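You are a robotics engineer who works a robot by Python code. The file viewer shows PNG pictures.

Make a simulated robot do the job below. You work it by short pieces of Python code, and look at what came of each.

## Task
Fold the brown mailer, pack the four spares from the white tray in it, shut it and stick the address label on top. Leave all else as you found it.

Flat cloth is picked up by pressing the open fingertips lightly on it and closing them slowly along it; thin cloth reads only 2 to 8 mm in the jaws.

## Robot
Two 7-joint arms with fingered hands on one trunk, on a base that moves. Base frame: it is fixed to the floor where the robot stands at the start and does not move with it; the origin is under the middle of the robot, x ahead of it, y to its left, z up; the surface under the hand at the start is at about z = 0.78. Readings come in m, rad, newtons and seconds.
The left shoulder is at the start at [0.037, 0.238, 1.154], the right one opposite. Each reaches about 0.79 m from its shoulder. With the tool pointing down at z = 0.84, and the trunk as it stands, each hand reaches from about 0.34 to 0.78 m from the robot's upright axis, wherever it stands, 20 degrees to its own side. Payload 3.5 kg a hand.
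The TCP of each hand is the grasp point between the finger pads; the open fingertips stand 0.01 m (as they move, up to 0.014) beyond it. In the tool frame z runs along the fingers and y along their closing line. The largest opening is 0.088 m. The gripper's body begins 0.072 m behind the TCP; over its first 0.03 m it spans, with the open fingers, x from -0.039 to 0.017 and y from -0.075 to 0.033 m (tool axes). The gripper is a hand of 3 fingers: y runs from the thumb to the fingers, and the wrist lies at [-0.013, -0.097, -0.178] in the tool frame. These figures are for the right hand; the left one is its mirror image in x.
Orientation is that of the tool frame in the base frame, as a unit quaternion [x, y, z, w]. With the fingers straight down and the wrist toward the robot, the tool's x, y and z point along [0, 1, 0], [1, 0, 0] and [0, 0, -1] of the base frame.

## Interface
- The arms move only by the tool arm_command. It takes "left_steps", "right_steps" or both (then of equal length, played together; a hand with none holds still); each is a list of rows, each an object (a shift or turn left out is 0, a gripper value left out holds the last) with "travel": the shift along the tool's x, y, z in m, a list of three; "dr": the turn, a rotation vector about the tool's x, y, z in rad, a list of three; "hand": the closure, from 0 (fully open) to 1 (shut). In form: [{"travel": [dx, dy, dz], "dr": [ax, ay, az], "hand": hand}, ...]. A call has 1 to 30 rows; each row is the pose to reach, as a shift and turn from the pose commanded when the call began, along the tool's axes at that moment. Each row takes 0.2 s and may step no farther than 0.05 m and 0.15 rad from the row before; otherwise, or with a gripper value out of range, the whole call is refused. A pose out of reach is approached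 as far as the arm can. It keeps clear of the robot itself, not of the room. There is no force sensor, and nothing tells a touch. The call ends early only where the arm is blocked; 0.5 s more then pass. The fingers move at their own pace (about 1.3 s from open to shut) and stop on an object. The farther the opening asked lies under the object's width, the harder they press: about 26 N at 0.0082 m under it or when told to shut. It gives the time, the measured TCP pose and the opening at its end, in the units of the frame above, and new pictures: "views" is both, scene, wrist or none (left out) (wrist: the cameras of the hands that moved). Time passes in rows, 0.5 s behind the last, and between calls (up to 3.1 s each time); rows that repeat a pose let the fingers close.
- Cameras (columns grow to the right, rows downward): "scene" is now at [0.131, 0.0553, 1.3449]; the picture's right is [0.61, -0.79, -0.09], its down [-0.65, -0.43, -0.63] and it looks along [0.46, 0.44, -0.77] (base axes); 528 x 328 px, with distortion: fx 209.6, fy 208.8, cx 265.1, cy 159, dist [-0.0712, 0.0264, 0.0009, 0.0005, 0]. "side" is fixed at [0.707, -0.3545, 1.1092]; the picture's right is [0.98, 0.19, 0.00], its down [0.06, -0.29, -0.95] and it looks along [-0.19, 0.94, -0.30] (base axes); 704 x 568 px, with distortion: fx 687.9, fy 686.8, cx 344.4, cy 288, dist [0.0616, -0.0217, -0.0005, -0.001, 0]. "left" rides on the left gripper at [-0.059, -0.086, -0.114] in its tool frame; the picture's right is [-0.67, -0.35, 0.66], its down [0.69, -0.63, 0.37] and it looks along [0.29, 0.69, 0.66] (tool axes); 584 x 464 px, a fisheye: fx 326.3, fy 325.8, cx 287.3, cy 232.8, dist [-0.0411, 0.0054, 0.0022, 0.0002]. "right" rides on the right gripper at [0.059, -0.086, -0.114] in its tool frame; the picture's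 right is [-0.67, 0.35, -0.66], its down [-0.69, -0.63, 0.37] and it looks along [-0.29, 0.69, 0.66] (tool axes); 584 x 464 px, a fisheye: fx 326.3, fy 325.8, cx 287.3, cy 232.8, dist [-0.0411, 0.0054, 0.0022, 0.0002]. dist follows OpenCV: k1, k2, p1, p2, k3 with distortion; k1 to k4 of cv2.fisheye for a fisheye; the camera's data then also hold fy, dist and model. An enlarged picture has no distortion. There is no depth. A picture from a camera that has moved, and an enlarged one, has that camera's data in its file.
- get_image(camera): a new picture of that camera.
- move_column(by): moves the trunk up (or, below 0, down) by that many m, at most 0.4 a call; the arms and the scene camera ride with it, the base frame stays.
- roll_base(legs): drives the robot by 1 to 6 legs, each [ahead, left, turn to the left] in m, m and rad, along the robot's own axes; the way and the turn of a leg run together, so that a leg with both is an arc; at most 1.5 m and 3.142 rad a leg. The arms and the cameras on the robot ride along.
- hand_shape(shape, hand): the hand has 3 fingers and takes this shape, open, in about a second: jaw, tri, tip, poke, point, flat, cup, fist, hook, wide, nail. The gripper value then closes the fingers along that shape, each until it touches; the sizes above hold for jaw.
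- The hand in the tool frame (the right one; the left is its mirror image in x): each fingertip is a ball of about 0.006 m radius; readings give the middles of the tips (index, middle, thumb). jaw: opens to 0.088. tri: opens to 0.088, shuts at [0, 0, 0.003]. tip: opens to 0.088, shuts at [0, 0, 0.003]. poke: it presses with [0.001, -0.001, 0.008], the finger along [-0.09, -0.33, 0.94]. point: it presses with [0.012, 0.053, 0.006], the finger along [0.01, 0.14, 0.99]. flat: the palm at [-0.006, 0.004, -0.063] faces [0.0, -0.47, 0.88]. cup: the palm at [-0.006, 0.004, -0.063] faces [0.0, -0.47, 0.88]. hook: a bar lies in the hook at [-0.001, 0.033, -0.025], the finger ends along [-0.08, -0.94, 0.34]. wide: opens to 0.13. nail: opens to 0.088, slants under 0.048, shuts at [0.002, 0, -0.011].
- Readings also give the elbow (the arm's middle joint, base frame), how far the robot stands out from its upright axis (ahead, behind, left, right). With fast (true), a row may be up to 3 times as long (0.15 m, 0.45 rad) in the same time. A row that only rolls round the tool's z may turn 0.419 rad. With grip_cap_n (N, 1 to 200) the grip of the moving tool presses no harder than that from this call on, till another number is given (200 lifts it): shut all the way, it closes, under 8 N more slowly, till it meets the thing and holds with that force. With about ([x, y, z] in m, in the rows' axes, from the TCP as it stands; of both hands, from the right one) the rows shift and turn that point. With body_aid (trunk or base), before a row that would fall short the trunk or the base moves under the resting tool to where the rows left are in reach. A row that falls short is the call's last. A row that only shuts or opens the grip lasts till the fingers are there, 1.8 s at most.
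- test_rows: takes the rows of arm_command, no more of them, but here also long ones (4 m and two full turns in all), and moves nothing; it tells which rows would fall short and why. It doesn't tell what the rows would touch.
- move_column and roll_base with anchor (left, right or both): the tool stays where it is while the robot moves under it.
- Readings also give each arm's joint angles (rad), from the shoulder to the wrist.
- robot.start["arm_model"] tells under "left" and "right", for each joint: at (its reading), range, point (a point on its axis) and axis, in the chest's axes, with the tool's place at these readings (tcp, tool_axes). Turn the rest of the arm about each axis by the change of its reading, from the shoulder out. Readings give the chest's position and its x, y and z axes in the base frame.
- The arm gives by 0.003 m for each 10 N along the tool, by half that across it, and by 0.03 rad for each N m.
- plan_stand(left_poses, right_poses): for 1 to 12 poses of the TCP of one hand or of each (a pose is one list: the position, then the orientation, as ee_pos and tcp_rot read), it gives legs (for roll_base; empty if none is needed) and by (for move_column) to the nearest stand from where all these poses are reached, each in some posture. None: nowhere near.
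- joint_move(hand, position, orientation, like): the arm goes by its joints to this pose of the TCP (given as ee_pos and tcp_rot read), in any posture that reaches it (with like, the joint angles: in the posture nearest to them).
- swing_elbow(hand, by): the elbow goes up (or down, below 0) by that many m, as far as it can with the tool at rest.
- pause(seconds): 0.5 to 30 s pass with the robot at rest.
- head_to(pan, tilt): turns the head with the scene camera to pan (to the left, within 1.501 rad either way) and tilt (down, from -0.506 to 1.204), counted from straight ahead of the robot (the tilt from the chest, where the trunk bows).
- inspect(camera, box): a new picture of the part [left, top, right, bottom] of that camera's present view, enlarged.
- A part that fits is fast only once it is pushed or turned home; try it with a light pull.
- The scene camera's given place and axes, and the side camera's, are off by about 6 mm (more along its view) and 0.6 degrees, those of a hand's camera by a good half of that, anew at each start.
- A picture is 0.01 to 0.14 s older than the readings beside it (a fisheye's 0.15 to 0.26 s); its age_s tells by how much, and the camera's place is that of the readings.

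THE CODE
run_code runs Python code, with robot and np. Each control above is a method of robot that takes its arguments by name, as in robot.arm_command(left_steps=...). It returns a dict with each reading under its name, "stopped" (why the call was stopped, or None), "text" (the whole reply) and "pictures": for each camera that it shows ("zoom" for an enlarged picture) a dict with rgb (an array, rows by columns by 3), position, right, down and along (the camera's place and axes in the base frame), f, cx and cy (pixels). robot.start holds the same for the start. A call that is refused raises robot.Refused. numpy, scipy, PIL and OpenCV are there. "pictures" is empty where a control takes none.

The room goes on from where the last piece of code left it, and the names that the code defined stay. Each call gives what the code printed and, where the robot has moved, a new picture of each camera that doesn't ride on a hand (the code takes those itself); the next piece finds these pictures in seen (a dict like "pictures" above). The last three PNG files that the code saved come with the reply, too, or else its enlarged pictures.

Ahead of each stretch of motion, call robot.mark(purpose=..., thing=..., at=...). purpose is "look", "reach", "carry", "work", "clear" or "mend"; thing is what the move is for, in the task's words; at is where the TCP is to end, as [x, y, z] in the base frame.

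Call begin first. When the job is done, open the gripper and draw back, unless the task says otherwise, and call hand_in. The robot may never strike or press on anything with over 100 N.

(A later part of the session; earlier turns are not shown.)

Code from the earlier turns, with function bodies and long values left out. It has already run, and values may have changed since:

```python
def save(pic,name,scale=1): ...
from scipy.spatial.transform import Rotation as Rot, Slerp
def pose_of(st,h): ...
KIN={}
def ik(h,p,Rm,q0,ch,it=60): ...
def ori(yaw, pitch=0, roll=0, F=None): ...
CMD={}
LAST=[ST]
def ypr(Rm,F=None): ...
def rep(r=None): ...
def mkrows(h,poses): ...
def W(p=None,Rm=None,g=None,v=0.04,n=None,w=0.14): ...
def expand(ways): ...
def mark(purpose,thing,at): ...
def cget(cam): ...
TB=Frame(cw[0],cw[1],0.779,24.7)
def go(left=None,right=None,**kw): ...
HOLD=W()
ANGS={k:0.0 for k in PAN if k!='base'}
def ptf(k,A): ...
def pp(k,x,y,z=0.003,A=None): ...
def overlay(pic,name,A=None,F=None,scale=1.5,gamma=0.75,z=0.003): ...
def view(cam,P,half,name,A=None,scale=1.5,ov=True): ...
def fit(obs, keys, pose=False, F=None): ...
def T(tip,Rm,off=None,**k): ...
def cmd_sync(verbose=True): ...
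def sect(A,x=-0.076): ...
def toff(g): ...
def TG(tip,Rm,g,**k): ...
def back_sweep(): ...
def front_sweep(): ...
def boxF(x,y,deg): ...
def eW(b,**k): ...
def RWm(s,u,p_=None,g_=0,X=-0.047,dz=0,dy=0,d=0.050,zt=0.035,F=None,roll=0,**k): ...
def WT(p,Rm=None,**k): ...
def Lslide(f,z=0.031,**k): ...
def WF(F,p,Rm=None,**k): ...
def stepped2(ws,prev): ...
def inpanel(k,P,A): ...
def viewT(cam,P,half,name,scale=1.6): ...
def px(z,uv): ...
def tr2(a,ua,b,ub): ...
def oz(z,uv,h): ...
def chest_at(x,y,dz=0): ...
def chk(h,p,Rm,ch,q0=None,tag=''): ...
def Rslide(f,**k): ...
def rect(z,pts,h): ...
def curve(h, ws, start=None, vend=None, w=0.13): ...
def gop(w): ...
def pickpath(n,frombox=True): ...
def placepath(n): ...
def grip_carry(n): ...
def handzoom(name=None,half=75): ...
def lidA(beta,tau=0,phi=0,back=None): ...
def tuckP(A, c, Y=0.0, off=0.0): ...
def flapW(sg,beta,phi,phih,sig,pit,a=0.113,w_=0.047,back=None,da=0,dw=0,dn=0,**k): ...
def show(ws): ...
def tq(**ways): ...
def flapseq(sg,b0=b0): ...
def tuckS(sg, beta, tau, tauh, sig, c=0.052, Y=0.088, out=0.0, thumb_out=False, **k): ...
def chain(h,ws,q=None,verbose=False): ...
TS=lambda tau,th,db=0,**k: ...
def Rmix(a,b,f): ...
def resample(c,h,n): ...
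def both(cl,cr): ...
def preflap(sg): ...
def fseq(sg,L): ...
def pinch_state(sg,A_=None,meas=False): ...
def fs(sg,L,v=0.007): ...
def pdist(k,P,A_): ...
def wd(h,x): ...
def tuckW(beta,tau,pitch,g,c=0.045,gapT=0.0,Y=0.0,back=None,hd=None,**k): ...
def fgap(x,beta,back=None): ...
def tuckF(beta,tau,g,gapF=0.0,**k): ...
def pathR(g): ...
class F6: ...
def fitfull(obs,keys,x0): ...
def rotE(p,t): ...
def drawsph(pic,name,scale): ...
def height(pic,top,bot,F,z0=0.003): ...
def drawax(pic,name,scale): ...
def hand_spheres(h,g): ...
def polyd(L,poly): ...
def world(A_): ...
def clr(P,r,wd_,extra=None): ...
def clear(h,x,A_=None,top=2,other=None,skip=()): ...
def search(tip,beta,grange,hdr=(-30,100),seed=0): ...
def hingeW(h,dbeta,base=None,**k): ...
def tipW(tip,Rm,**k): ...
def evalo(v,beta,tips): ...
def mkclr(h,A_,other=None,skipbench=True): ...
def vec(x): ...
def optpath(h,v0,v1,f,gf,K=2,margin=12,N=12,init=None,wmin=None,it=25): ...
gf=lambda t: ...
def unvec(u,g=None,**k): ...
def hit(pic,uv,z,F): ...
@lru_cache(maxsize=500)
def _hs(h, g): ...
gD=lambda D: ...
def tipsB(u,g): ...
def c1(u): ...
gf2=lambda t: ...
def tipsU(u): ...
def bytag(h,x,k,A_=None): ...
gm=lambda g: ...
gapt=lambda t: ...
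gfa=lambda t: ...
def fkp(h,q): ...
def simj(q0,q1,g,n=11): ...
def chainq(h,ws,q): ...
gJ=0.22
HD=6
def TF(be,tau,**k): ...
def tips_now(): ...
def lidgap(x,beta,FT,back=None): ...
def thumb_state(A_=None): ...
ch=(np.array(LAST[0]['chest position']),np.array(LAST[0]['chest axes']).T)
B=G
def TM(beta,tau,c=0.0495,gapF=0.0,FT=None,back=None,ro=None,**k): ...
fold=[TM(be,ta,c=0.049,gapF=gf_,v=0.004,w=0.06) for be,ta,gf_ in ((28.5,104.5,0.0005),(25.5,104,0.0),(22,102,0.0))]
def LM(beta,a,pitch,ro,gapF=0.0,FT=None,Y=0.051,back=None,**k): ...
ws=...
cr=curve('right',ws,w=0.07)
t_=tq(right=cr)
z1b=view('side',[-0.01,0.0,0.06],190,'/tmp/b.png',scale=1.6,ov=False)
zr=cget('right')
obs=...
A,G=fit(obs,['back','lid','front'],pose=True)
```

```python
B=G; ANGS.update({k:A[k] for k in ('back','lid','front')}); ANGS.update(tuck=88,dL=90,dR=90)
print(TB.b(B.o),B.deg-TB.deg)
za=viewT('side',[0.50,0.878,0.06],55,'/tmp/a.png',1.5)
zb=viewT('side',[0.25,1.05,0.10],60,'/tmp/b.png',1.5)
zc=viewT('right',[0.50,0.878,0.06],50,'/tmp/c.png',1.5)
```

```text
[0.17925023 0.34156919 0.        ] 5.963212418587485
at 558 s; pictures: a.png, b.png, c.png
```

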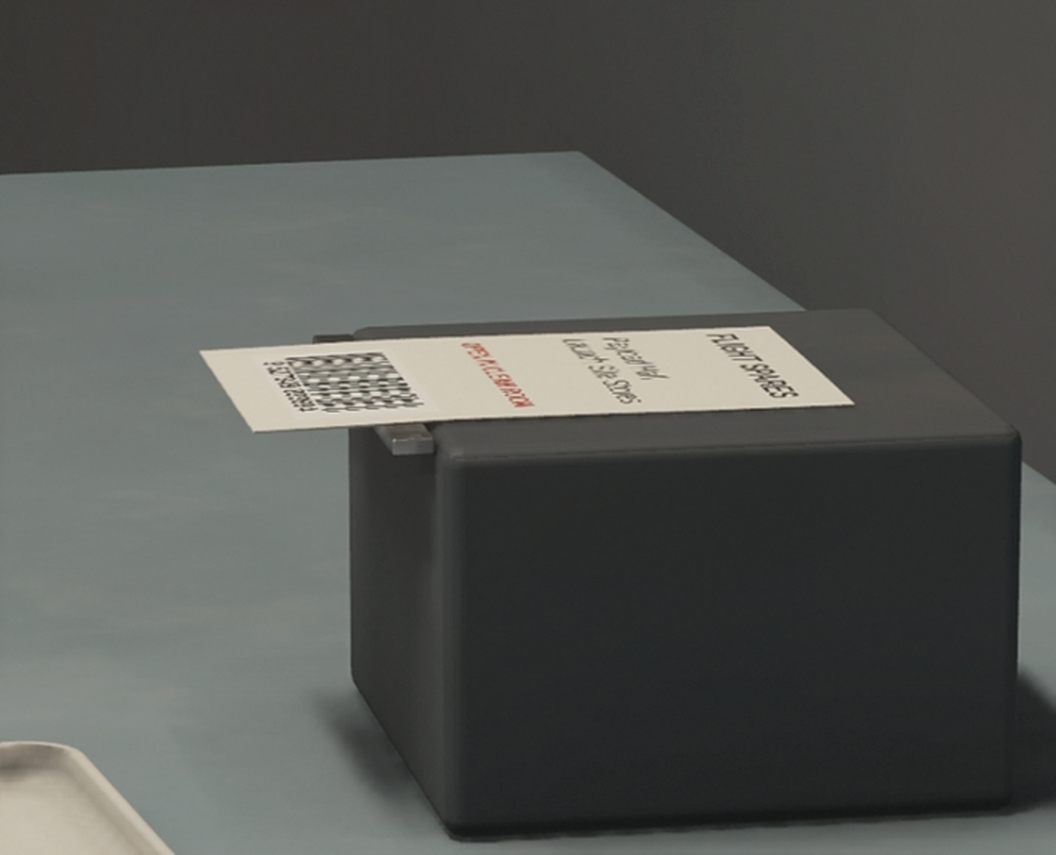

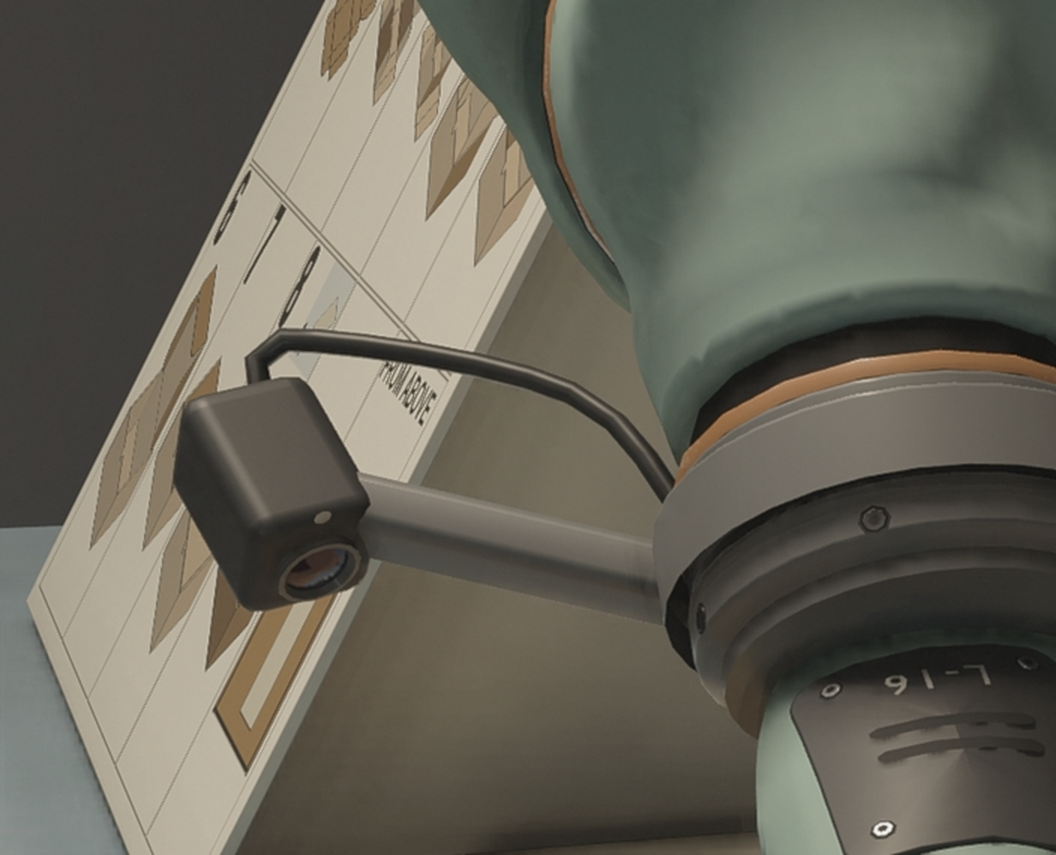

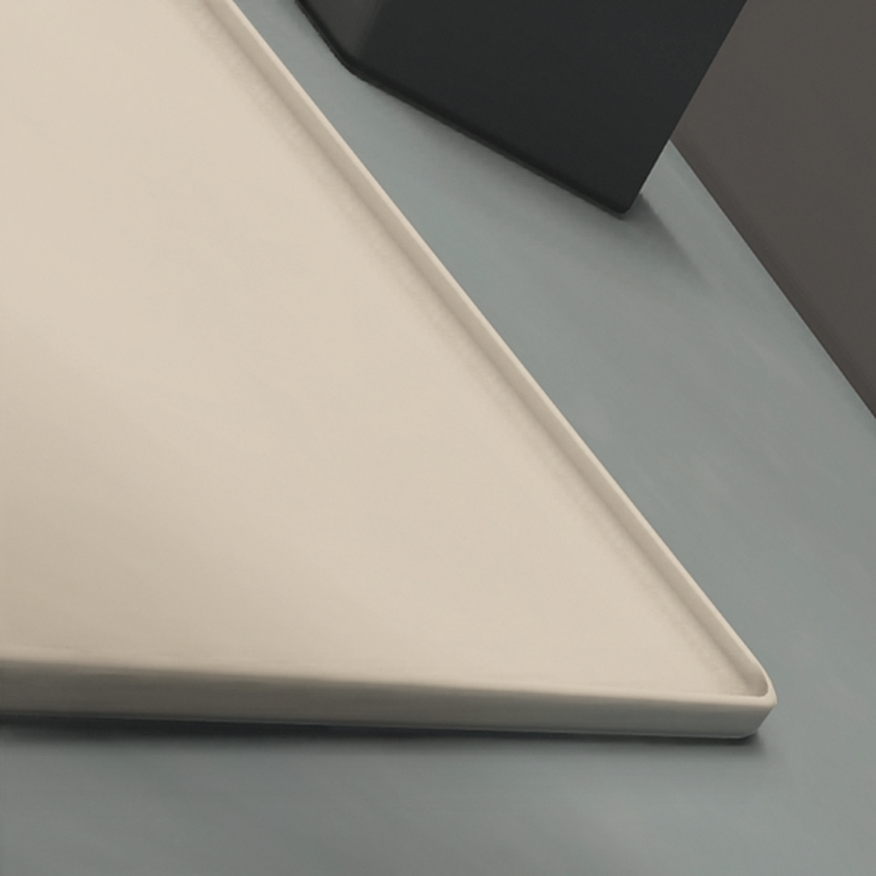

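```python
LH=-2.7
def labR(hd=0,pitch=0,F=None):
    F=F or TB
    # fingers along the label, thumb on top; pitch>0: fingers point down
    return F.R@Rot.from_euler('ZY',[hd,pitch],degrees=True).as_matrix()@np.array([[0,0,1],[-1,0,0],[0,-1,0]],float)
RLab=labR(LH); print(np.round(TB.R.T@RLab,2).T.tolist(),np.linalg.det(RLab))
R0=CMD['left'][1]; print(np.round(TB.b(CMD['left'][0]),3),np.degrees(Rot.from_matrix(RLab@R0.T).magnitude()))
ws=[WT([0.292,0.435,0.095],Rmix(R0,RLab,0.06),g=1,v=0.025),WT([0.335,0.62,0.135],Rmix(R0,RLab,0.5),g=0.85,v=0.045),WT([0.385,0.83,0.098],Rmix(R0,RLab,0.92),g=0.72,v=0.045),WT([0.418,0.8805,0.076],RLab,g=0.72,v=0.02)]
cl=curve('left',ws,w=0.14); print(len(cl),robot.test_rows(left_steps=mkrows('left',expand({'left':cl})['left']))['text'][:500])
q=np.array(LAST[0]['left_joint angles'])
for x in cl:
    q,e=ik('left',x['p'],x['R'],q,ch,it=150); pts=fkp('left',q)[2]; C,r_,tag=hand_spheres('left',x['g']); P=TB.b(x['p']+C@x['R'].T)
    print(np.round(TB.b(x['p'])*1000).astype(int),np.round(q,2),round(e*1000),'elbow',np.round(TB.b(pts[3]),2),'wr',np.round(TB.b(pts[5]),2),'low',round((P[:,2]-r_).min(),3),'Ymax',round((P[:,1]+r_).max(),3),clear('left',x,top=1,skip=('bench',))[0][0])
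```

```text
[[-0.05, -1.0, 0.0], [0.0, 0.0, -1.0], [1.0, -0.05, 0.0]] 0.9999999999999999
[0.282 0.389 0.068] 128.59911842965343
20 every row is in reach
left fingertips at the last pose, as now bent (base frame): [[0.38, 0.838, 0.856], [0.385, 0.825, 0.854], [0.38, 0.83, 0.852]]
[286 409  81] [ 1.91  0.31 -2.26  1.05 -0.06  0.64  1.58] 0 elbow [0.1  0.65 0.42] wr [0.29 0.51 0.26] low 0.072 Ymax 0.559 19
[291 429  93] [ 1.94  0.36 -2.28  1.1  -0.09  0.65  1.54] 0 elbow [0.1  0.66 0.44] wr [0.29 0.52 0.27] low 0.083 Ymax 0.573 27
[296 451 101] [ 1.99  0.39 -2.31  1.15 -0.14  0.65  1.5 ] 0 elbow [0.1  0.67 0.45] wr [0.29 0.53 0.29] low 0.091 Ymax 0.584 36
[301 475 109] [ 2.04  0.41 -2.35  1.2  -0.2   0.64  1.46] 0 elbow [0.09 0.67 0.47] wr [0.29 0.54 0.3 ] low 0.098 Ymax 0.593 46
[307 499 116] [ 2.08  0.44 -2.39  1.25 -0.26  0.62  1.41] 0 elbow [0.09 0.68 0.48] wr [0.28 0.55 0.31] low 0.104 Ymax 0.604 57
[312 524 123] [ 2.12  0.47 -2.43  1.31 -0.32  0.58  1.37] 0 elbow [0.08 0.68 0.5 ] wr [0.28 0.56 0.32] low 0.11 Ymax 0.616 69
[319 550 128] [ 2.16  0.49 -2.48  1.37 -0.39  0.53  1.34] 0 elbow [0.08 0.69 0.51] wr [0.27 0.58 0.32] low 0.114 Ymax 0.636 83
[325 576 132] [ 2.19  0.52 -2.52  1.43 -0.47  0.47  1.32] 0 elbow [0.08 0.69 0.52] wr [0.27 0.59 0.33] low 0.116 Ymax 0.66 100
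[331 603 135] [ 2.21  0.55 -2.56  1.48 -0.58  0.4   1.32] 0 elbow [0.07 0.7  0.52] wr [0.26 0.61 0.32] low 0.118 Ymax 0.685 121
[337 630 135] [ 2.2   0.6  -2.57  1.53 -0.85  0.34  1.45] 0 elbow [0.07 0.72 0.52] wr [0.25 0.63 0.32] low 0.117 Ymax 0.711 144
[344 661 133] [ 2.18  0.66 -2.57  1.58 -1.23  0.3   1.67] 0 elbow [0.07 0.74 0.52] wr [0.25 0.65 0.31] low 0.113 Ymax 0.741 168
[350 694 128] [ 2.14  0.74 -2.57  1.61 -1.67  0.28  1.92] 0 elbow [0.07 0.76 0.51] wr [0.24 0.68 0.3 ] low 0.108 Ymax 0.773 196
[357 727 123] [ 2.09  0.81 -2.56  1.63 -2.1   0.29  2.13] 0 elbow [0.07 0.79 0.5 ] wr [0.23 0.71 0.28] low 0.1 Ymax 0.806 226
[364 760 116] [ 2.02  0.89 -2.54  1.62 -2.47  0.32  2.27] 0 elbow [0.06 0.81 0.49] wr [0.23 0.74 0.26] low 0.088 Ymax 0.839 258
[372 790 109] [ 1.94  0.96 -2.51  1.6  -2.78  0.35  2.35] 0 elbow [0.06 0.84 0.47] wr [0.22 0.77 0.24] low 0.078 Ymax 0.87 286
[380 816 102] [ 1.75  1.1  -2.28  1.55 -2.86  0.41  2.06] 0 elbow [0.04 0.88 0.43] wr [0.22 0.8  0.23] low 0.068 Ymax 0.898 308
[388 837  96] [ 1.52  1.18 -1.98  1.49 -2.86  0.42  1.75] 0 elbow [0.02 0.91 0.39] wr [0.22 0.83 0.21] low 0.059 Ymax 0.92 324
[397 854  90] [ 1.41  1.19 -1.85  1.41 -2.86  0.36  1.65] 0 elbow [0.01 0.92 0.37] wr [0.23 0.84 0.2 ] low 0.052 Ymax 0.938 338
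[407 869  83] [ 1.32  1.17 -1.75  1.31 -2.86  0.3   1.57] 0 elbow [0.01 0.92 0.36] wr [0.23 0.86 0.19] low 0.044 Ymax 0.953 350
[418 881  76] [ 1.24  1.14 -1.67  1.21 -2.86  0.22  1.5 ] 0 elbow [0.01 0.92 0.34] wr [0.24 0.88 0.17] low 0.036 Ymax 0.966 361
at 558 s; pictures: scene, side
```

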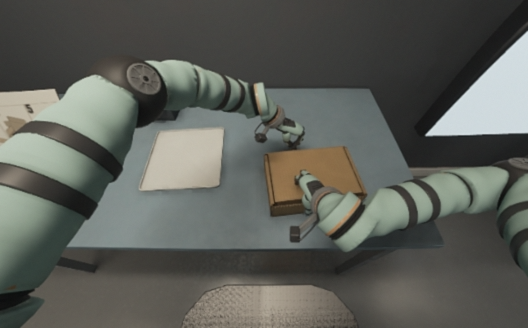

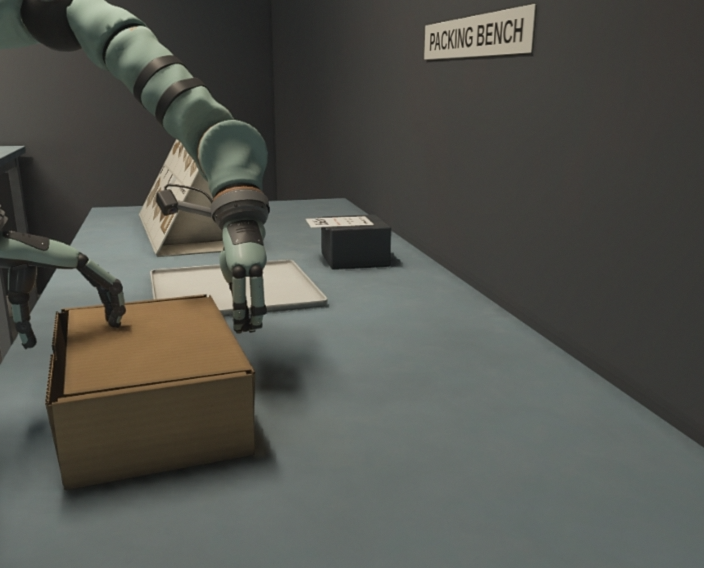

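```python
def chainL(off):
    Rg=labR(LH+off); d=TB.R.T@Rg[:,2]; gp=np.array([0.4555,0.880,0.0745])
    ws=[WT([0.292,0.435,0.095],Rmix(R0,Rg,0.06),g=1,v=0.025),WT([0.335,0.62,0.135],Rmix(R0,Rg,0.5),g=0.85,v=0.045),WT([0.385,0.825,0.098],Rmix(R0,Rg,0.92),g=0.72,v=0.045),WT(gp-0.036*d+[0,0,0.001],Rg,g=0.72,v=0.02)]
    c1=curve('left',ws,w=0.14)
    Rp=B.R@Rot.from_euler('Y',17,degrees=True).as_matrix()@B.R.T@labR(off,0,B)
    rest=[WT(gp,Rg),WT(gp+[-0.03,0,0.03],Rg),WT([0.33,0.70,0.14],Rmix(Rg,Rp,0.3)),WT([0.2,0.5,0.15],Rmix(Rg,Rp,0.7)),W([-0.045,-0.01,0.135],Rp),W([-0.045,-0.01,0.112],Rp),W([-0.08,-0.01,0.115],Rp)]
    return c1,rest
def tfull(h,L):
    rows=mkrows(h,[(x['p'],x['R'],0.7) for x in L]); return robot.test_rows(**{h+'_steps':rows})['text'].split('\n')[0][:260]
for off in (0,10,18):
    c1,rest=chainL(off); print(off,len(c1),tfull('left',c1+rest))
    q=np.array(LAST[0]['left_joint angles'])
    for x in c1: q,e=ik('left',x['p'],x['R'],q,ch,it=150)
    print('   ',np.round(q,2),chainq('left',rest,q))
```

```text
0 20 left hand would fall short: row 23, 24, 25, 26, 27 (row 23: joint 5 at its end (1 is at the shoulder); short by 0.078 m and 0.035 rad; no clear posture reaches the last pose from here; it does with the base -0.1 m ahead and 0.0 to the left and the trunk moved 
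    [ 1.25  1.13 -1.68  1.19 -2.86  0.21  1.52] ([(0, 0.02, 5), (0, 0.01, 5), (21, 0.0, 5), (0, 0.28, 5), (0, 0.32, 2), (0, 0.28, 2), (0, 0.25, 2)], array([ 2.18, -0.16, -1.87,  1.61, -2.23,  1.45,  2.01]))
10 19 left hand would fall short: row 22, 23, 24, 25, 26 (row 22: joint 5 at its end (1 is at the shoulder); short by 0.151 m and 0.087 rad; no clear posture reaches the last pose from here; it does with the base -0.071 m ahead and -0.071 to the left and the trunk m
    [ 1.15  1.09 -1.47  1.25 -2.86  0.53  1.34] ([(0, 0.17, 5), (0, 0.06, 5), (1, 0.0, 5), (0, 0.44, 5), (0, 0.24, 2), (0, 0.2, 2), (0, 0.17, 2)], array([ 2.17, -0.23, -1.86,  1.45, -2.13,  1.56,  1.94]))
18 18 left hand would fall short: row 18, 21, 23, 24, 25 (row 18: joint 5 at its end (1 is at the shoulder); short by 0.014 m and 0.052 rad; no clear posture reaches the last pose from here; it does with the base -0.071 m ahead and -0.071 to the left and the trunk m
    [ 1.34  1.03 -1.76  1.25 -2.86  0.66  1.61] ([(0, 0.13, 5), (0, 0.02, 5), (0, 0.06, 5), (0, 0.32, 5), (0, 0.21, 2), (0, 0.17, 2), (0, 0.14, 2)], array([ 2.  , -0.26, -1.75,  1.3 , -2.34,  1.88,  1.77]))
at 558 s; pictures: scene, side
```

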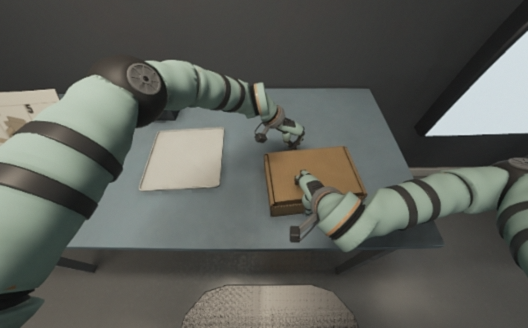

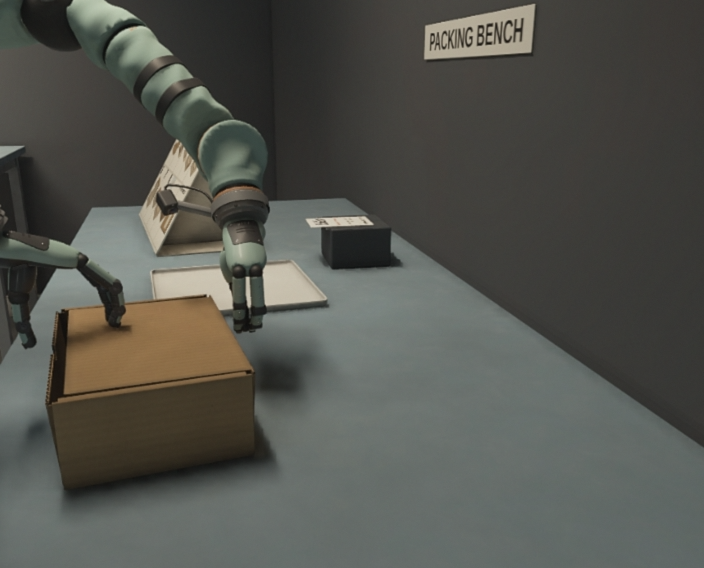

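```python
gp=np.array([0.4555,0.880,0.0745])
def placeR(off,pit=17): return B.R@Rot.from_euler('Y',pit,degrees=True).as_matrix()@B.R.T@labR(off,0,B)
xw=W([0.04,-0.08,0.16],ori(60,0,0))
for off in (-12,0,10):
    Rg=labR(LH+off); d=TB.R.T@Rg[:,2]; Rp=placeR(off)
    q,e=ik('left',TB.w(gp-0.04*d),Rg,np.array([1.27,0.94,-1.67,1.1,0.5,-0.25,-1.8]),ch,it=200)
    rest=[WT(gp-0.04*d,Rg),WT(gp,Rg),WT(gp+[-0.03,0,0.03],Rg),WT([0.33,0.70,0.14],Rmix(Rg,Rp,0.3)),WT([0.2,0.5,0.15],Rmix(Rg,Rp,0.7)),W([-0.045,-0.01,0.135],Rp),W([-0.045,-0.01,0.112],Rp),W([-0.08,-0.01,0.115],Rp)]
    C,r_,tag=hand_spheres('left',0.7); P=TB.b(rest[0]['p']+C@Rg.T)
    print(off,np.round(q,2),'Ymax',round((P[:,1]+r_).max(),3),chainq('left',rest,q))
    for x in (rest[-2],rest[-1]):
        L=[WT([0.3,0.5,0.16],Rmix(R0,Rp,0.2)),W([-0.03,0.1,0.18],Rmix(R0,Rp,0.7)),x]; Rr=[W([-0.05,0.0,0.15],CMD['right'][1]),xw,xw]
        print('     ',robot.test_rows(left_steps=mkrows('left',[(y['p'],y['R'],0.7) for y in L]),right_steps=mkrows('right',[(y['p'],y['R'],0.7) for y in Rr]))['text'].split('\nleft fing')[0][:330])
```

```text
-12 [ 1.28  1.13 -1.8   1.06  0.46  0.17 -1.85] Ymax 0.999 ([(0, 0.76, 3), (0, 0.59, 3), (0, 0.66, 3), (0, 0.59, 4), (0, 0.32, 4), (0, 0.49, 2), (0, 0.47, 2), (0, 0.42, 2)], array([ 1.63,  0.02, -1.57,  1.78,  1.4 , -1.96, -0.41]))
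      every row is in reach
      every row is in reach
0 [ 1.18  1.14 -1.56  1.21  0.51 -0.24 -1.7 ] Ymax 0.968 ([(0, 1.01, 3), (0, 0.75, 3), (0, 0.88, 3), (0, 0.58, 4), (0, 0.41, 4), (0, 0.37, 2), (0, 0.36, 2), (0, 0.31, 2)], array([ 1.58, -0.09, -1.5 ,  1.62,  1.58, -2.21, -0.23]))
      every row is in reach
      every row is in reach
10 [ 1.12  1.1  -1.41  1.27  0.55 -0.55 -1.56] Ymax 0.939 ([(0, 1.16, 3), (0, 0.97, 4), (0, 1.1, 3), (0, 0.61, 4), (0, 0.52, 4), (0, 0.27, 2), (0, 0.25, 2), (0, 0.22, 2)], array([ 1.54, -0.18, -1.44,  1.45,  1.71, -2.41, -0.08]))
      every row is in reach
      left hand would fall short: row 3 (row 3: the arm would meet the robot's body; short by 0.012 m and 0.052 rad; no clear posture reaches the last pose from here; it does with the base -0.071 m ahead and -0.071 to the left and the trunk moved by -0.15; with body_aid the robot looks for a place from which the rows are in reach)
at 558 s; pictures: scene, side
```

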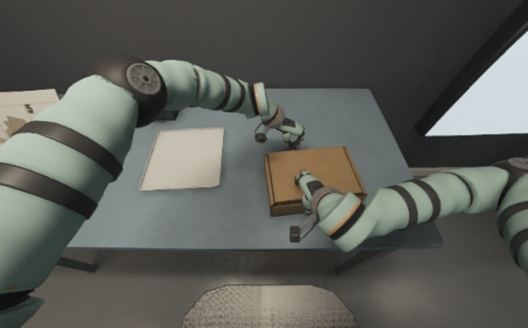

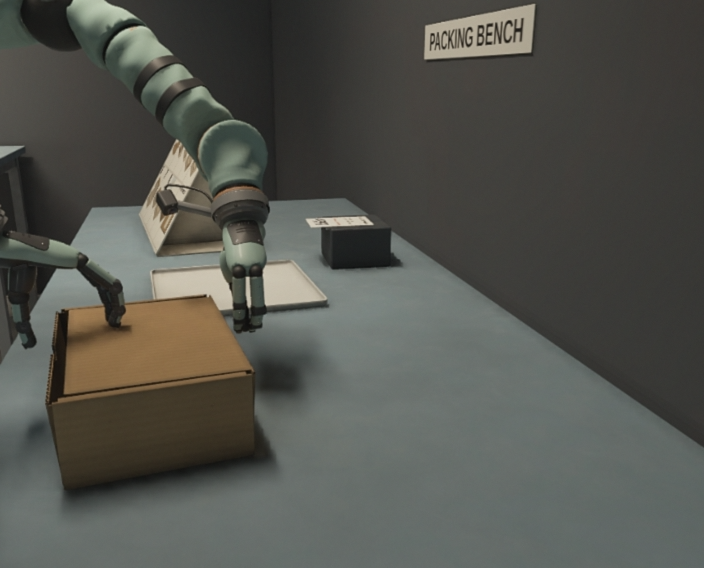

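```python
Rg=labR(LH); dT=TB.R.T@Rg[:,2]
lift=[WT([0.293,0.40,0.085],Rmix(R0,Rg,0.02),g=0.9,v=0.012),WT([0.30,0.45,0.115],Rmix(R0,Rg,0.10),g=0.72,v=0.02)]
cl=curve('left',lift); qa=np.array(LAST[0]['left_joint angles'])
for x in cl: qa,e=ik('left',x['p'],x['R'],qa,ch,it=150)
pre=WT(gp-0.055*dT+[0,-0.004,0.008],Rg,g=0.72)
qb,e=ik('left',pre['p'],pre['R'],np.array([1.18,1.14,-1.56,1.25,0.5,-0.25,-1.7]),ch,it=200); print(np.round(qa,2),np.round(qb,2))
for t in np.linspace(0,1,11):
    P,Q,pts=fkp('left',qa+(qb-qa)*t); C,r_,tag=hand_spheres('left',0.72); S=TB.b(P+C@Q.T)
    dd=np.linalg.norm(np.maximum(np.maximum([0.445,0.815,0]-S,S-[0.585,0.93,0.076]),0),axis=1)-r_
    print(np.round(TB.b(P)*1000).astype(int),'low',round((S[:,2]-r_).min(),3),'Ymax',round((S[:,1]+r_).max(),3),'disp',round(dd.min(),3),'box',clear('left',dict(p=P,R=Q,g=0.72),top=1,skip=('bench',))[0][0],'elbow',np.round(TB.b(pts[3]),2))
pr_=B.b(CMD['right'][0]); Rr0=CMD['right'][1]
cr=curve('right',[W(pr_+[0.002,-0.002,0.02],Rr0,0.5,v=0.01),W([-0.03,-0.02,0.14],ori(30,4,0),0.75,v=0.03),W([0.04,-0.08,0.16],ori(60,0,0),0.95,v=0.03)])
cl2,cr2=both(cl,cr); print(len(cl),len(cr),tq(left=cl2,right=cr2),[clear('right',dict(x,g=gm(x['g'])),top=1)[0][0] for x in cr2],[clear('left',x,top=1,other=dict(y,g=0.3))[0] for x,y in zip(cl2,cr2)])
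```

```text
[ 2.01  0.39 -2.31  1.13 -0.14  0.69  1.5 ] [ 1.15  1.2  -1.51  1.33  0.49 -0.31 -1.67]
[300 450 115] low 0.104 Ymax 0.583 disp 0.34 box 45 elbow [0.1  0.67 0.46]
[321 461 105] low 0.094 Ymax 0.612 disp 0.307 box 59 elbow [0.1  0.7  0.44]
[345 480  98] low 0.087 Ymax 0.642 disp 0.275 box 72 elbow [0.1  0.73 0.42]
[369 508  93] low 0.08 Ymax 0.673 disp 0.245 box 86 elbow [0.1  0.75 0.4 ]
[392 544  90] low 0.075 Ymax 0.706 disp 0.203 box 110 elbow [0.09 0.78 0.39]
[411 590  87] low 0.07 Ymax 0.741 disp 0.163 box 146 elbow [0.08 0.81 0.37]
[423 642  85] low 0.065 Ymax 0.778 disp 0.132 box 186 elbow [0.07 0.84 0.36]
[429 700  84] low 0.056 Ymax 0.828 disp 0.096 box 231 elbow [0.05 0.87 0.35]
[426 759  83] low 0.047 Ymax 0.879 disp 0.047 box 283 elbow [0.03 0.89 0.34]
[417 820  82] low 0.043 Ymax 0.925 disp 0.019 box 325 elbow [0.01 0.91 0.34]
[401 879  83] low 0.043 Ymax 0.964 disp 0.035 box 361 elbow [-0.01  0.93  0.33]
5 10 every row is in reach [10, 19, 23, 32, 41, 50, 56, 62, 67, 70] [(16, 'back', 'finger'), (19, 'back', 'finger'), (22, 'back', 'finger'), (25, 'back', 'finger'), (28, 'back', 'finger'), (31, 'back', 'finger'), (34, 'back', 'finger'), (38, 'back', 'finger'), (41, 'back', 'finger'), (45, 'back', 'finger')]
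at 558 s; pictures: scene, side
```

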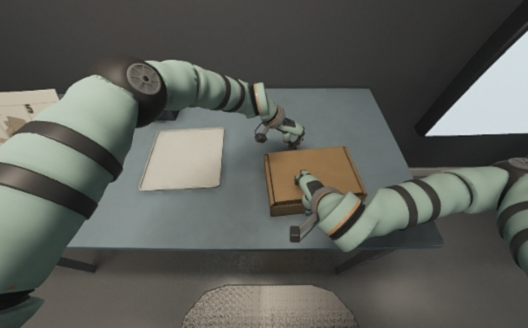

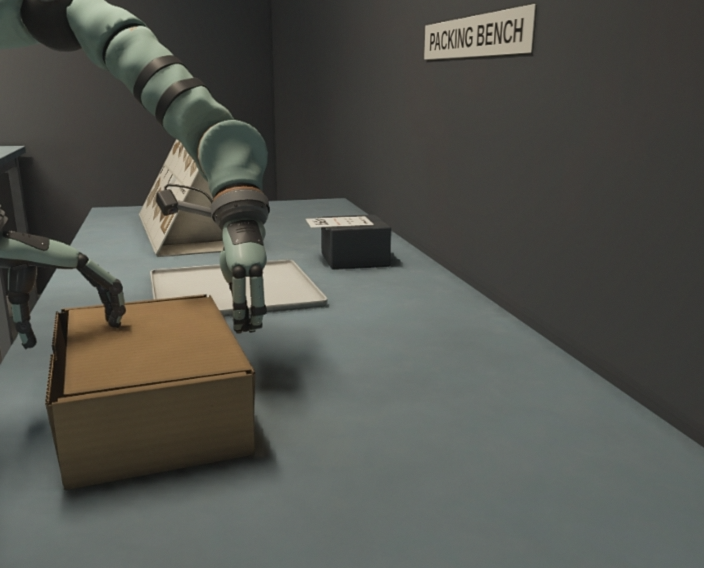

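```python
mark('clear','lid of the shut mailer',B.b(cr2[-1]['p']))
r=go(left=cl2,right=cr2)
z1b=view('side',[-0.01,0.0,0.06],190,'/tmp/a.png',scale=1.6,ov=False); overlay(z1b,'/tmp/a.png',scale=1.6,z=0.0)
z2=view('scene',[-0.01,0.0,0.06],75,'/tmp/b.png',scale=2.0,ov=False)
z5=view('side',[-0.075,-0.10,0.075],60,'/tmp/c.png',scale=1.4,ov=False)
```

```text
left B [129.9  97.  115.4] ypr [-95.9  -5.2   5.4] err [-1.5  1.7  0.4] [0.2 0.2 0.1] gap 0.0228 q [ 2.02  0.4  -2.31  1.15 -0.15  0.69  1.52]
    tipsB [[122.7, 79.8, 109.3], [137.4, 78.5, 111.3], [131.4, 115.9, 114.7]] tool [[-5.9, 18.2, 3.9], [9.0, 18.0, 3.4], [-0.5, -18.9, 2.4]]
right B [ 40.3 -80.8 159.8] ypr [60.  -0.1  0. ] err [ 0.3 -0.8 -0.2] [-0.1  0.1  0. ] gap 0.0066 q [ 1.43  1.33 -1.39  1.83  2.15 -0.86 -0.28]
    tipsB [[40.5, -70.7, 156.8], [52.6, -77.2, 156.9], [36.5, -89.0, 157.8]] tool [[4.9, 8.9, 3.0], [-8.9, 9.3, 2.9], [-0.8, -9.0, 2.0]]
at 561 s; pictures: scene, side, a.png, b.png, c.png
```

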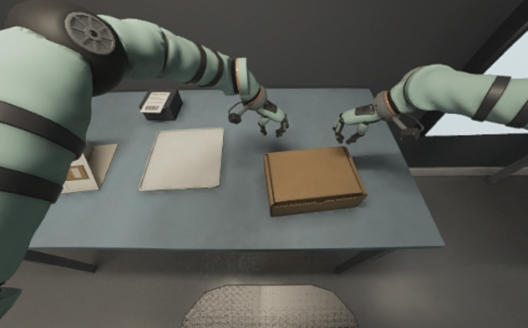

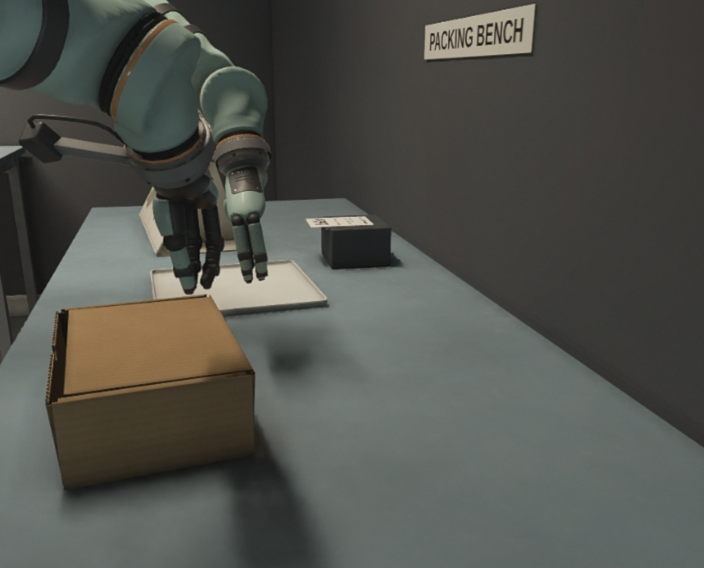

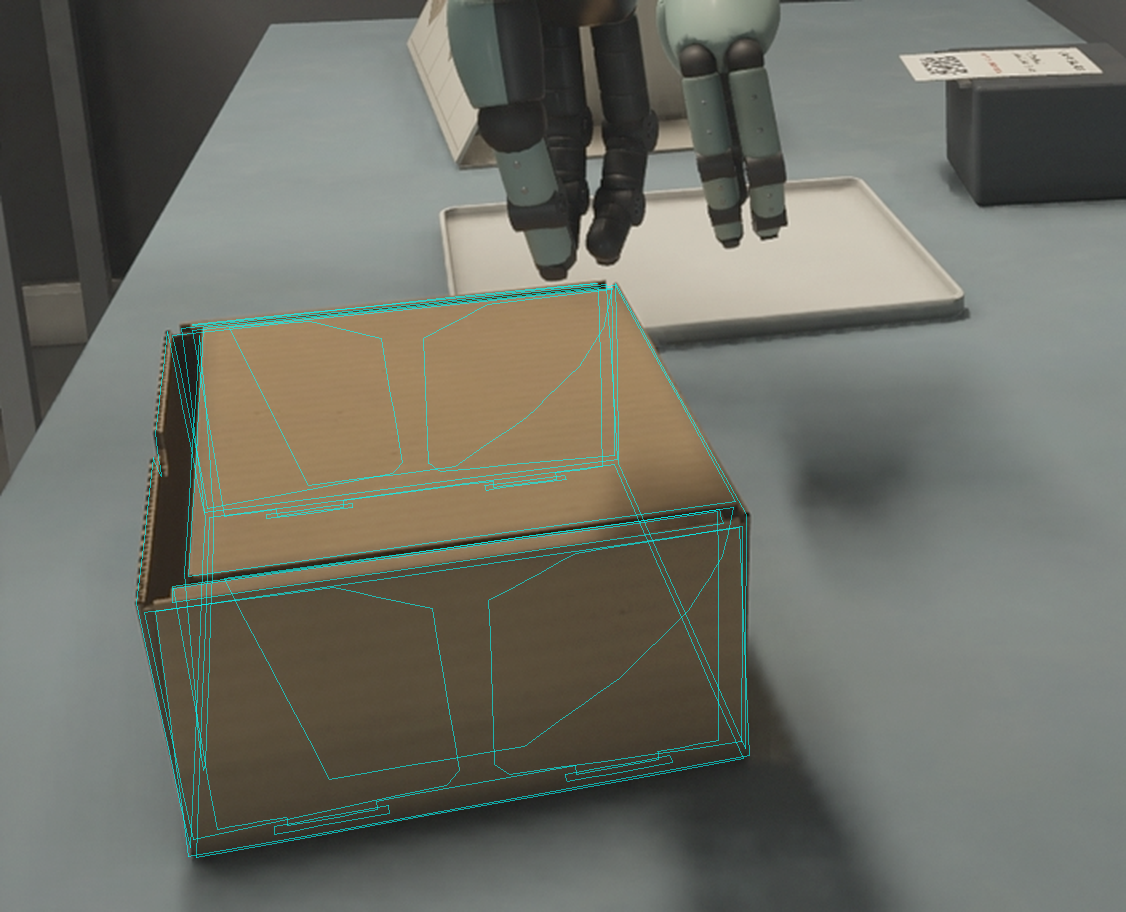

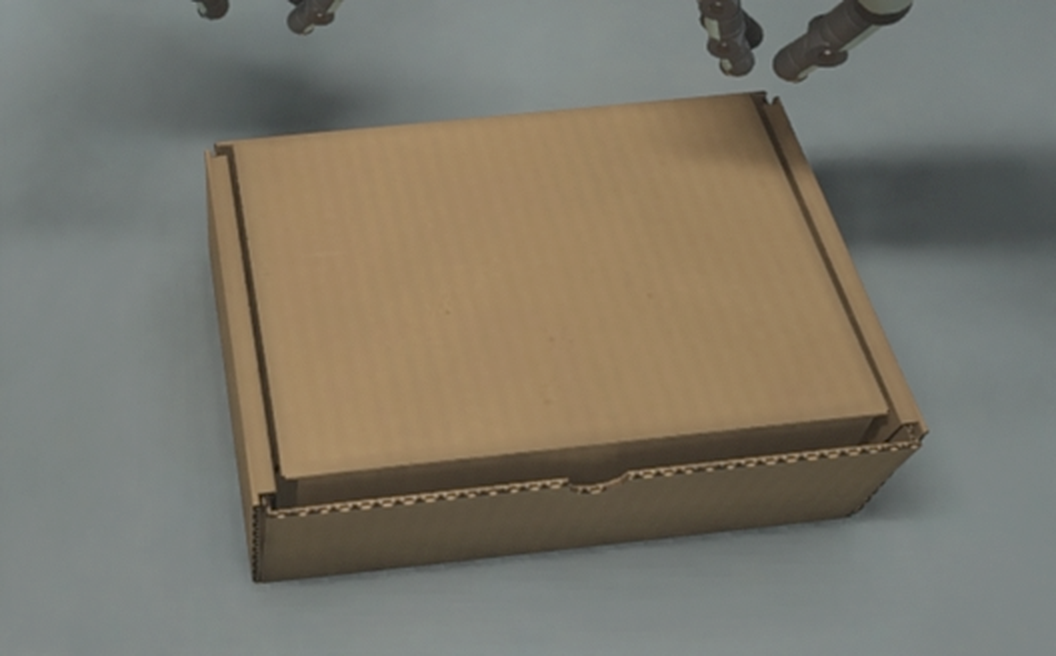

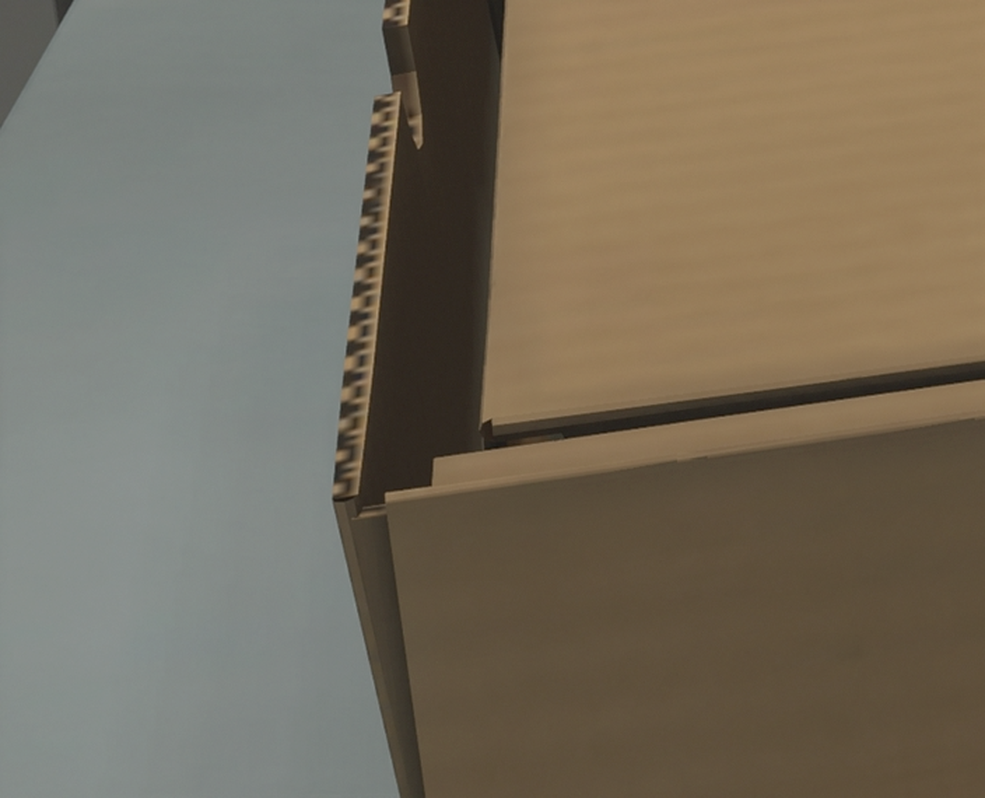

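```python
print(gp,dT,LH)
print(Rg)
rep(LAST[0])
```

```text
[0.4555 0.88   0.0745] [ 0.99888987 -0.04710645  0.        ] -2.7
[[ 0.37460659  0.          0.92718385]
 [-0.92718385  0.          0.37460659]
 [ 0.         -1.          0.        ]]
left B [129.9  97.  115.4] ypr [-95.9  -5.2   5.4] err [-1.5  1.7  0.4] [0.2 0.2 0.1] gap 0.0228 q [ 2.02  0.4  -2.31  1.15 -0.15  0.69  1.52]
    tipsB [[122.7, 79.8, 109.3], [137.4, 78.5, 111.3], [131.4, 115.9, 114.7]] tool [[-5.9, 18.2, 3.9], [9.0, 18.0, 3.4], [-0.5, -18.9, 2.4]]
right B [ 40.3 -80.8 159.8] ypr [60.  -0.1  0. ] err [ 0.3 -0.8 -0.2] [-0.1  0.1  0. ] gap 0.0066 q [ 1.43  1.33 -1.39  1.83  2.15 -0.86 -0.28]
    tipsB [[40.5, -70.7, 156.8], [52.6, -77.2, 156.9], [36.5, -89.0, 157.8]] tool [[4.9, 8.9, 3.0], [-8.9, 9.3, 2.9], [-0.8, -9.0, 2.0]]
at 561 s; pictures: none, as the robot has not moved
```

```python
zs=viewT('side',[0.50,0.88,0.07],70,'lab_side.png',scale=1.4)
zc=viewT('scene',[0.50,0.88,0.07],35,'lab_scene.png',scale=2.0)
save(cget('scene'),'scene.png',2)
```

```text
at 561 s; pictures: lab_side.png, lab_scene.png, scene.png
```

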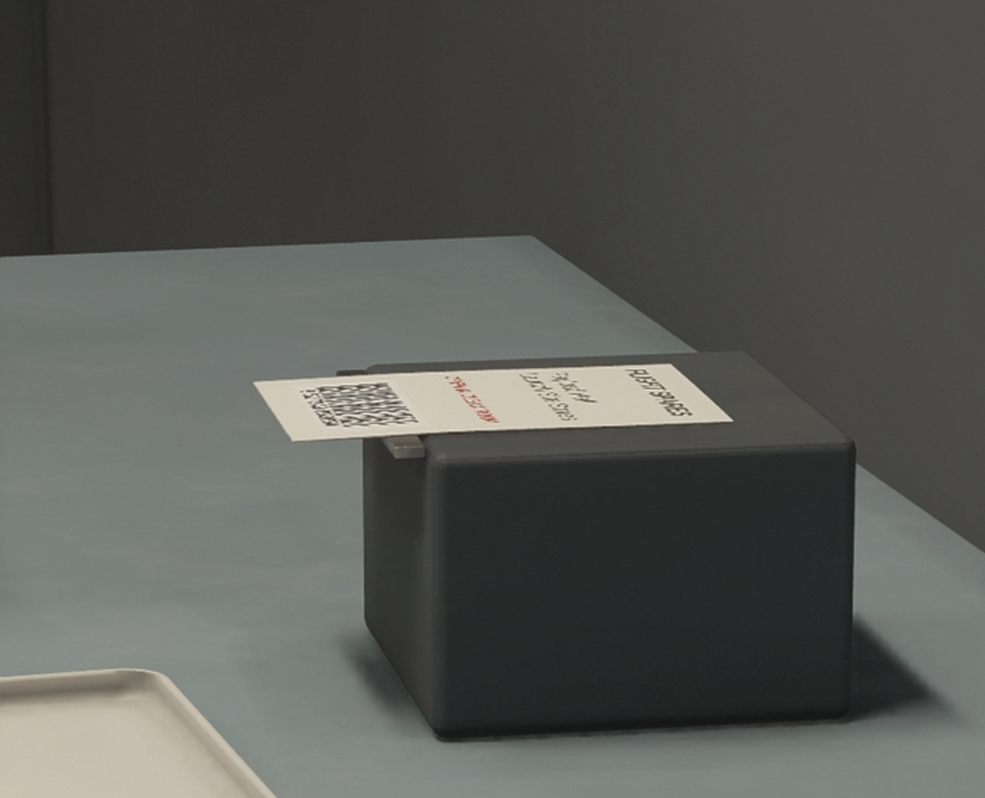

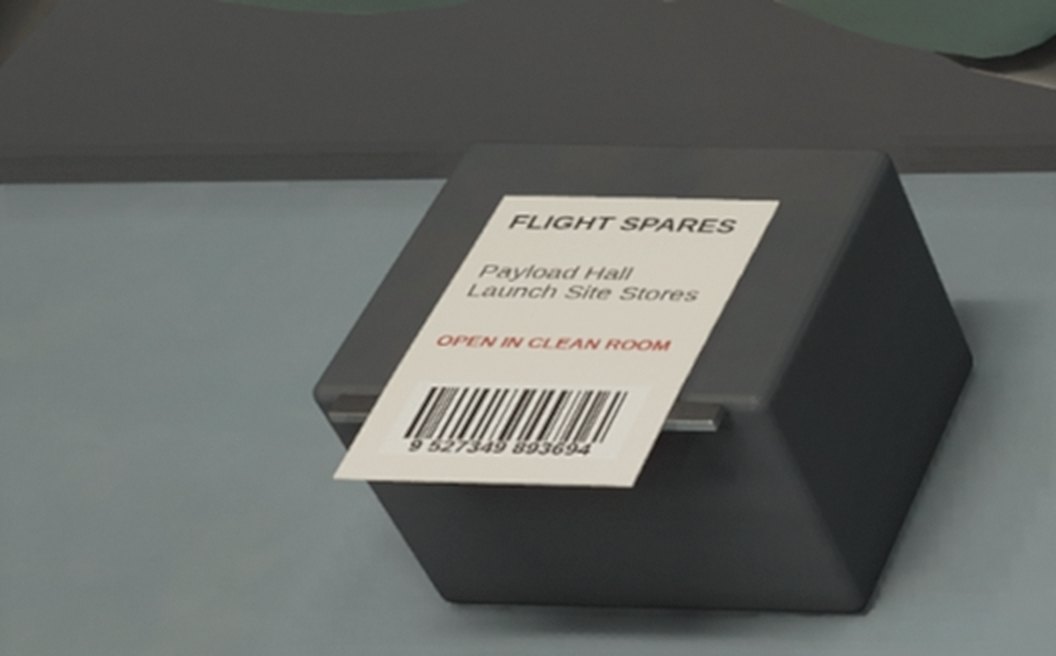

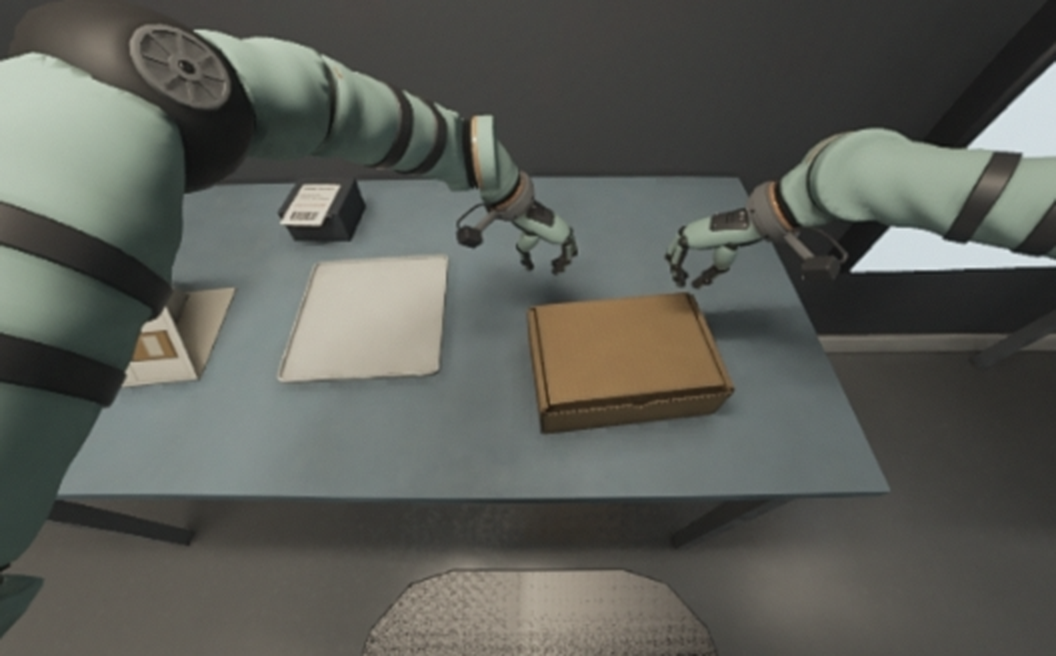

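```python
pre=WT(gp-0.068*dT+np.array([0,-0.004,0.008]),Rg)
qL=np.array(LAST[0]['left_joint angles'])
qpre,e=ik('left',pre['p'],pre['R'],[1.18,1.14,-1.56,1.25,0.5,-0.25,-1.7],ch,it=200)
print(np.round(qpre,2),e, np.round(np.minimum(qpre-KIN['left']['rng'][:,0],KIN['left']['rng'][:,1]-qpre),2))
for f in np.linspace(0,1,11):
    q=qL+(qpre-qL)*f; P,Q,pts=fkp('left',q)
    C,r,tag=hand_spheres('left',0.72); PP=TB.b(P+C@Q.T)
    print(round(f,1),np.round(TB.b(P),3),'zmin',round(float((PP[:,2]-r).min()),3),'Ymax',round(float((PP[:,1]+r).max()),3),'Xmax',round(float((PP[:,0]+r).max()),3),'elbow',np.round(TB.b(pts[3]),2),'wrist',np.round(TB.b(pts[5]),2), clear('left',dict(p=P,R=Q,g=0.72),top=1))
gr=WT(gp,Rg)
print(chainq('left',[pre,gr,WT(gp-0.05*dT+[0,0,0.01],Rg),WT(gp-0.13*dT+[0,0,0.03],Rg),WT([0.33,0.70,0.14],Rmix(Rg,placeR(0,17),0.3)),WT([0.2,0.5,0.15],Rmix(Rg,placeR(0,17),0.7)),W([-0.045,-0.01,0.112],placeR(0,17))],qpre))
```

```text
[ 1.1   1.24 -1.46  1.39  0.46 -0.34 -1.64] 4.254469820757029e-05 [1.86 1.32 1.1  1.12 2.41 2.52 1.36]
0.0 [0.297 0.449 0.119] zmin 0.108 Ymax 0.582 Xmax 0.344 elbow [0.09 0.67 0.46] wrist [0.29 0.53 0.31] [(45, 'back', 'finger')]
0.1 [0.316 0.46  0.107] zmin 0.097 Ymax 0.61 Xmax 0.345 elbow [0.1  0.7  0.44] wrist [0.29 0.56 0.28] [(55, 'back', 'finger')]
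0.2 [0.338 0.478 0.099] zmin 0.088 Ymax 0.64 Xmax 0.35 elbow [0.1  0.73 0.42] wrist [0.29 0.59 0.26] [(67, 'back', 'finger')]
0.3 [0.362 0.505 0.093] zmin 0.08 Ymax 0.672 Xmax 0.375 elbow [0.1  0.76 0.41] wrist [0.29 0.62 0.24] [(79, 'back', 'finger')]
0.4 [0.383 0.541 0.089] zmin 0.074 Ymax 0.705 Xmax 0.398 elbow [0.09 0.79 0.39] wrist [0.29 0.65 0.23] [(74, 'bench', 'finger')]
0.5 [0.401 0.587 0.086] zmin 0.068 Ymax 0.74 Xmax 0.415 elbow [0.08 0.82 0.37] wrist [0.28 0.69 0.21] [(68, 'bench', 'finger')]
0.6 [0.413 0.64  0.083] zmin 0.063 Ymax 0.777 Xmax 0.426 elbow [0.06 0.85 0.36] wrist [0.27 0.72 0.2 ] [(63, 'bench', 'finger')]
0.7 [0.418 0.698 0.082] zmin 0.054 Ymax 0.828 Xmax 0.43 elbow [0.04 0.87 0.35] wrist [0.26 0.76 0.19] [(54, 'bench', 'finger')]
0.8 [0.415 0.759 0.081] zmin 0.046 Ymax 0.878 Xmax 0.425 elbow [0.02 0.9  0.34] wrist [0.24 0.8  0.18] [(46, 'bench', 'finger')]
0.9 [0.405 0.82  0.081] zmin 0.042 Ymax 0.925 Xmax 0.414 elbow [0.   0.92 0.33] wrist [0.23 0.84 0.18] [(42, 'bench', 'finger')]
1.0 [0.388 0.879 0.083] zmin 0.043 Ymax 0.965 Xmax 0.397 elbow [-0.02  0.94  0.33] wrist [0.21 0.87 0.18] [(43, 'bench', 'finger')]
([(0, 1.1, 3), (0, 0.75, 3), (0, 1.05, 3), (0, 0.81, 4), (0, 0.58, 4), (0, 0.41, 4), (0, 0.34, 2)], array([ 1.44, -0.06, -1.4 ,  1.56,  1.44, -2.25, -0.4 ]))
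at 561 s; pictures: none, as the robot has not moved
```

```python
robot.mark(purpose='reach',thing='address label',at=TB.w(gp).tolist())
r=robot.joint_move(hand='left',position=pre['p'].tolist(),orientation=Rot.from_matrix(Rg).as_quat().tolist(),like=qpre.tolist())
print(r['text'][:300])
LAST[0]=r; CMD['left']=type(CMD['left'])((pre['p'].copy(),Rg.copy())); cmd_sync(); rep(r)
print('T',TB.b(pose_of(r,'left')[0]))
pl=cget('left'); save(pl,'left.png',1.8)
zs=viewT('side',[0.44,0.88,0.07],80,'lab_side.png',scale=1.4)
```

```text
clock: 564.9
left_ee_pos: [0.3537, 0.8179, 0.8617]
left_tcp_rot: [0.587, -0.395, 0.395, -0.586]
left_finger_gap: 0.0229
left_shape: jaw
left_fingertips: [[-0.0059, 0.0182, 0.0039], [0.009, 0.018, 0.0034], [-0.0005, -0.0189, 0.0024]]
left_joint angles: [1.134, 1.25, -1.499, 1.415, 0.447, -0.354, -1.6
left B [263.2 512.9  82.7] ypr [171.4 -89.9   0. ] err [ 0.2 -0.2  0.2] [-0.   0.1  0.1] gap 0.0229 q [ 1.13  1.25 -1.5   1.42  0.45 -0.35 -1.6 ]
    tipsB [[267.9, 518.1, 64.5], [265.2, 503.5, 64.7], [265.7, 513.0, 101.6]] tool [[-5.9, 18.2, 3.9], [9.0, 18.0, 3.4], [-0.5, -18.9, 2.4]]
right B [ 40.9 -82.  160.7] ypr [60.  -0.2  0. ] err [ 0.9 -2.   0.7] [-0.2  0.1  0. ] gap 0.0069 q [ 1.43  1.33 -1.39  1.83  2.15 -0.87 -0.28]
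    tipsB [[41.1, -71.8, 157.7], [53.2, -78.4, 157.8], [37.0, -90.2, 158.7]] tool [[4.9, 8.9, 3.0], [-8.9, 9.3, 2.9], [-0.8, -9.0, 2.0]]
T [0.3877652 0.8790397 0.0827   ]
at 565 s; pictures: scene, side, left.png, lab_side.png
```

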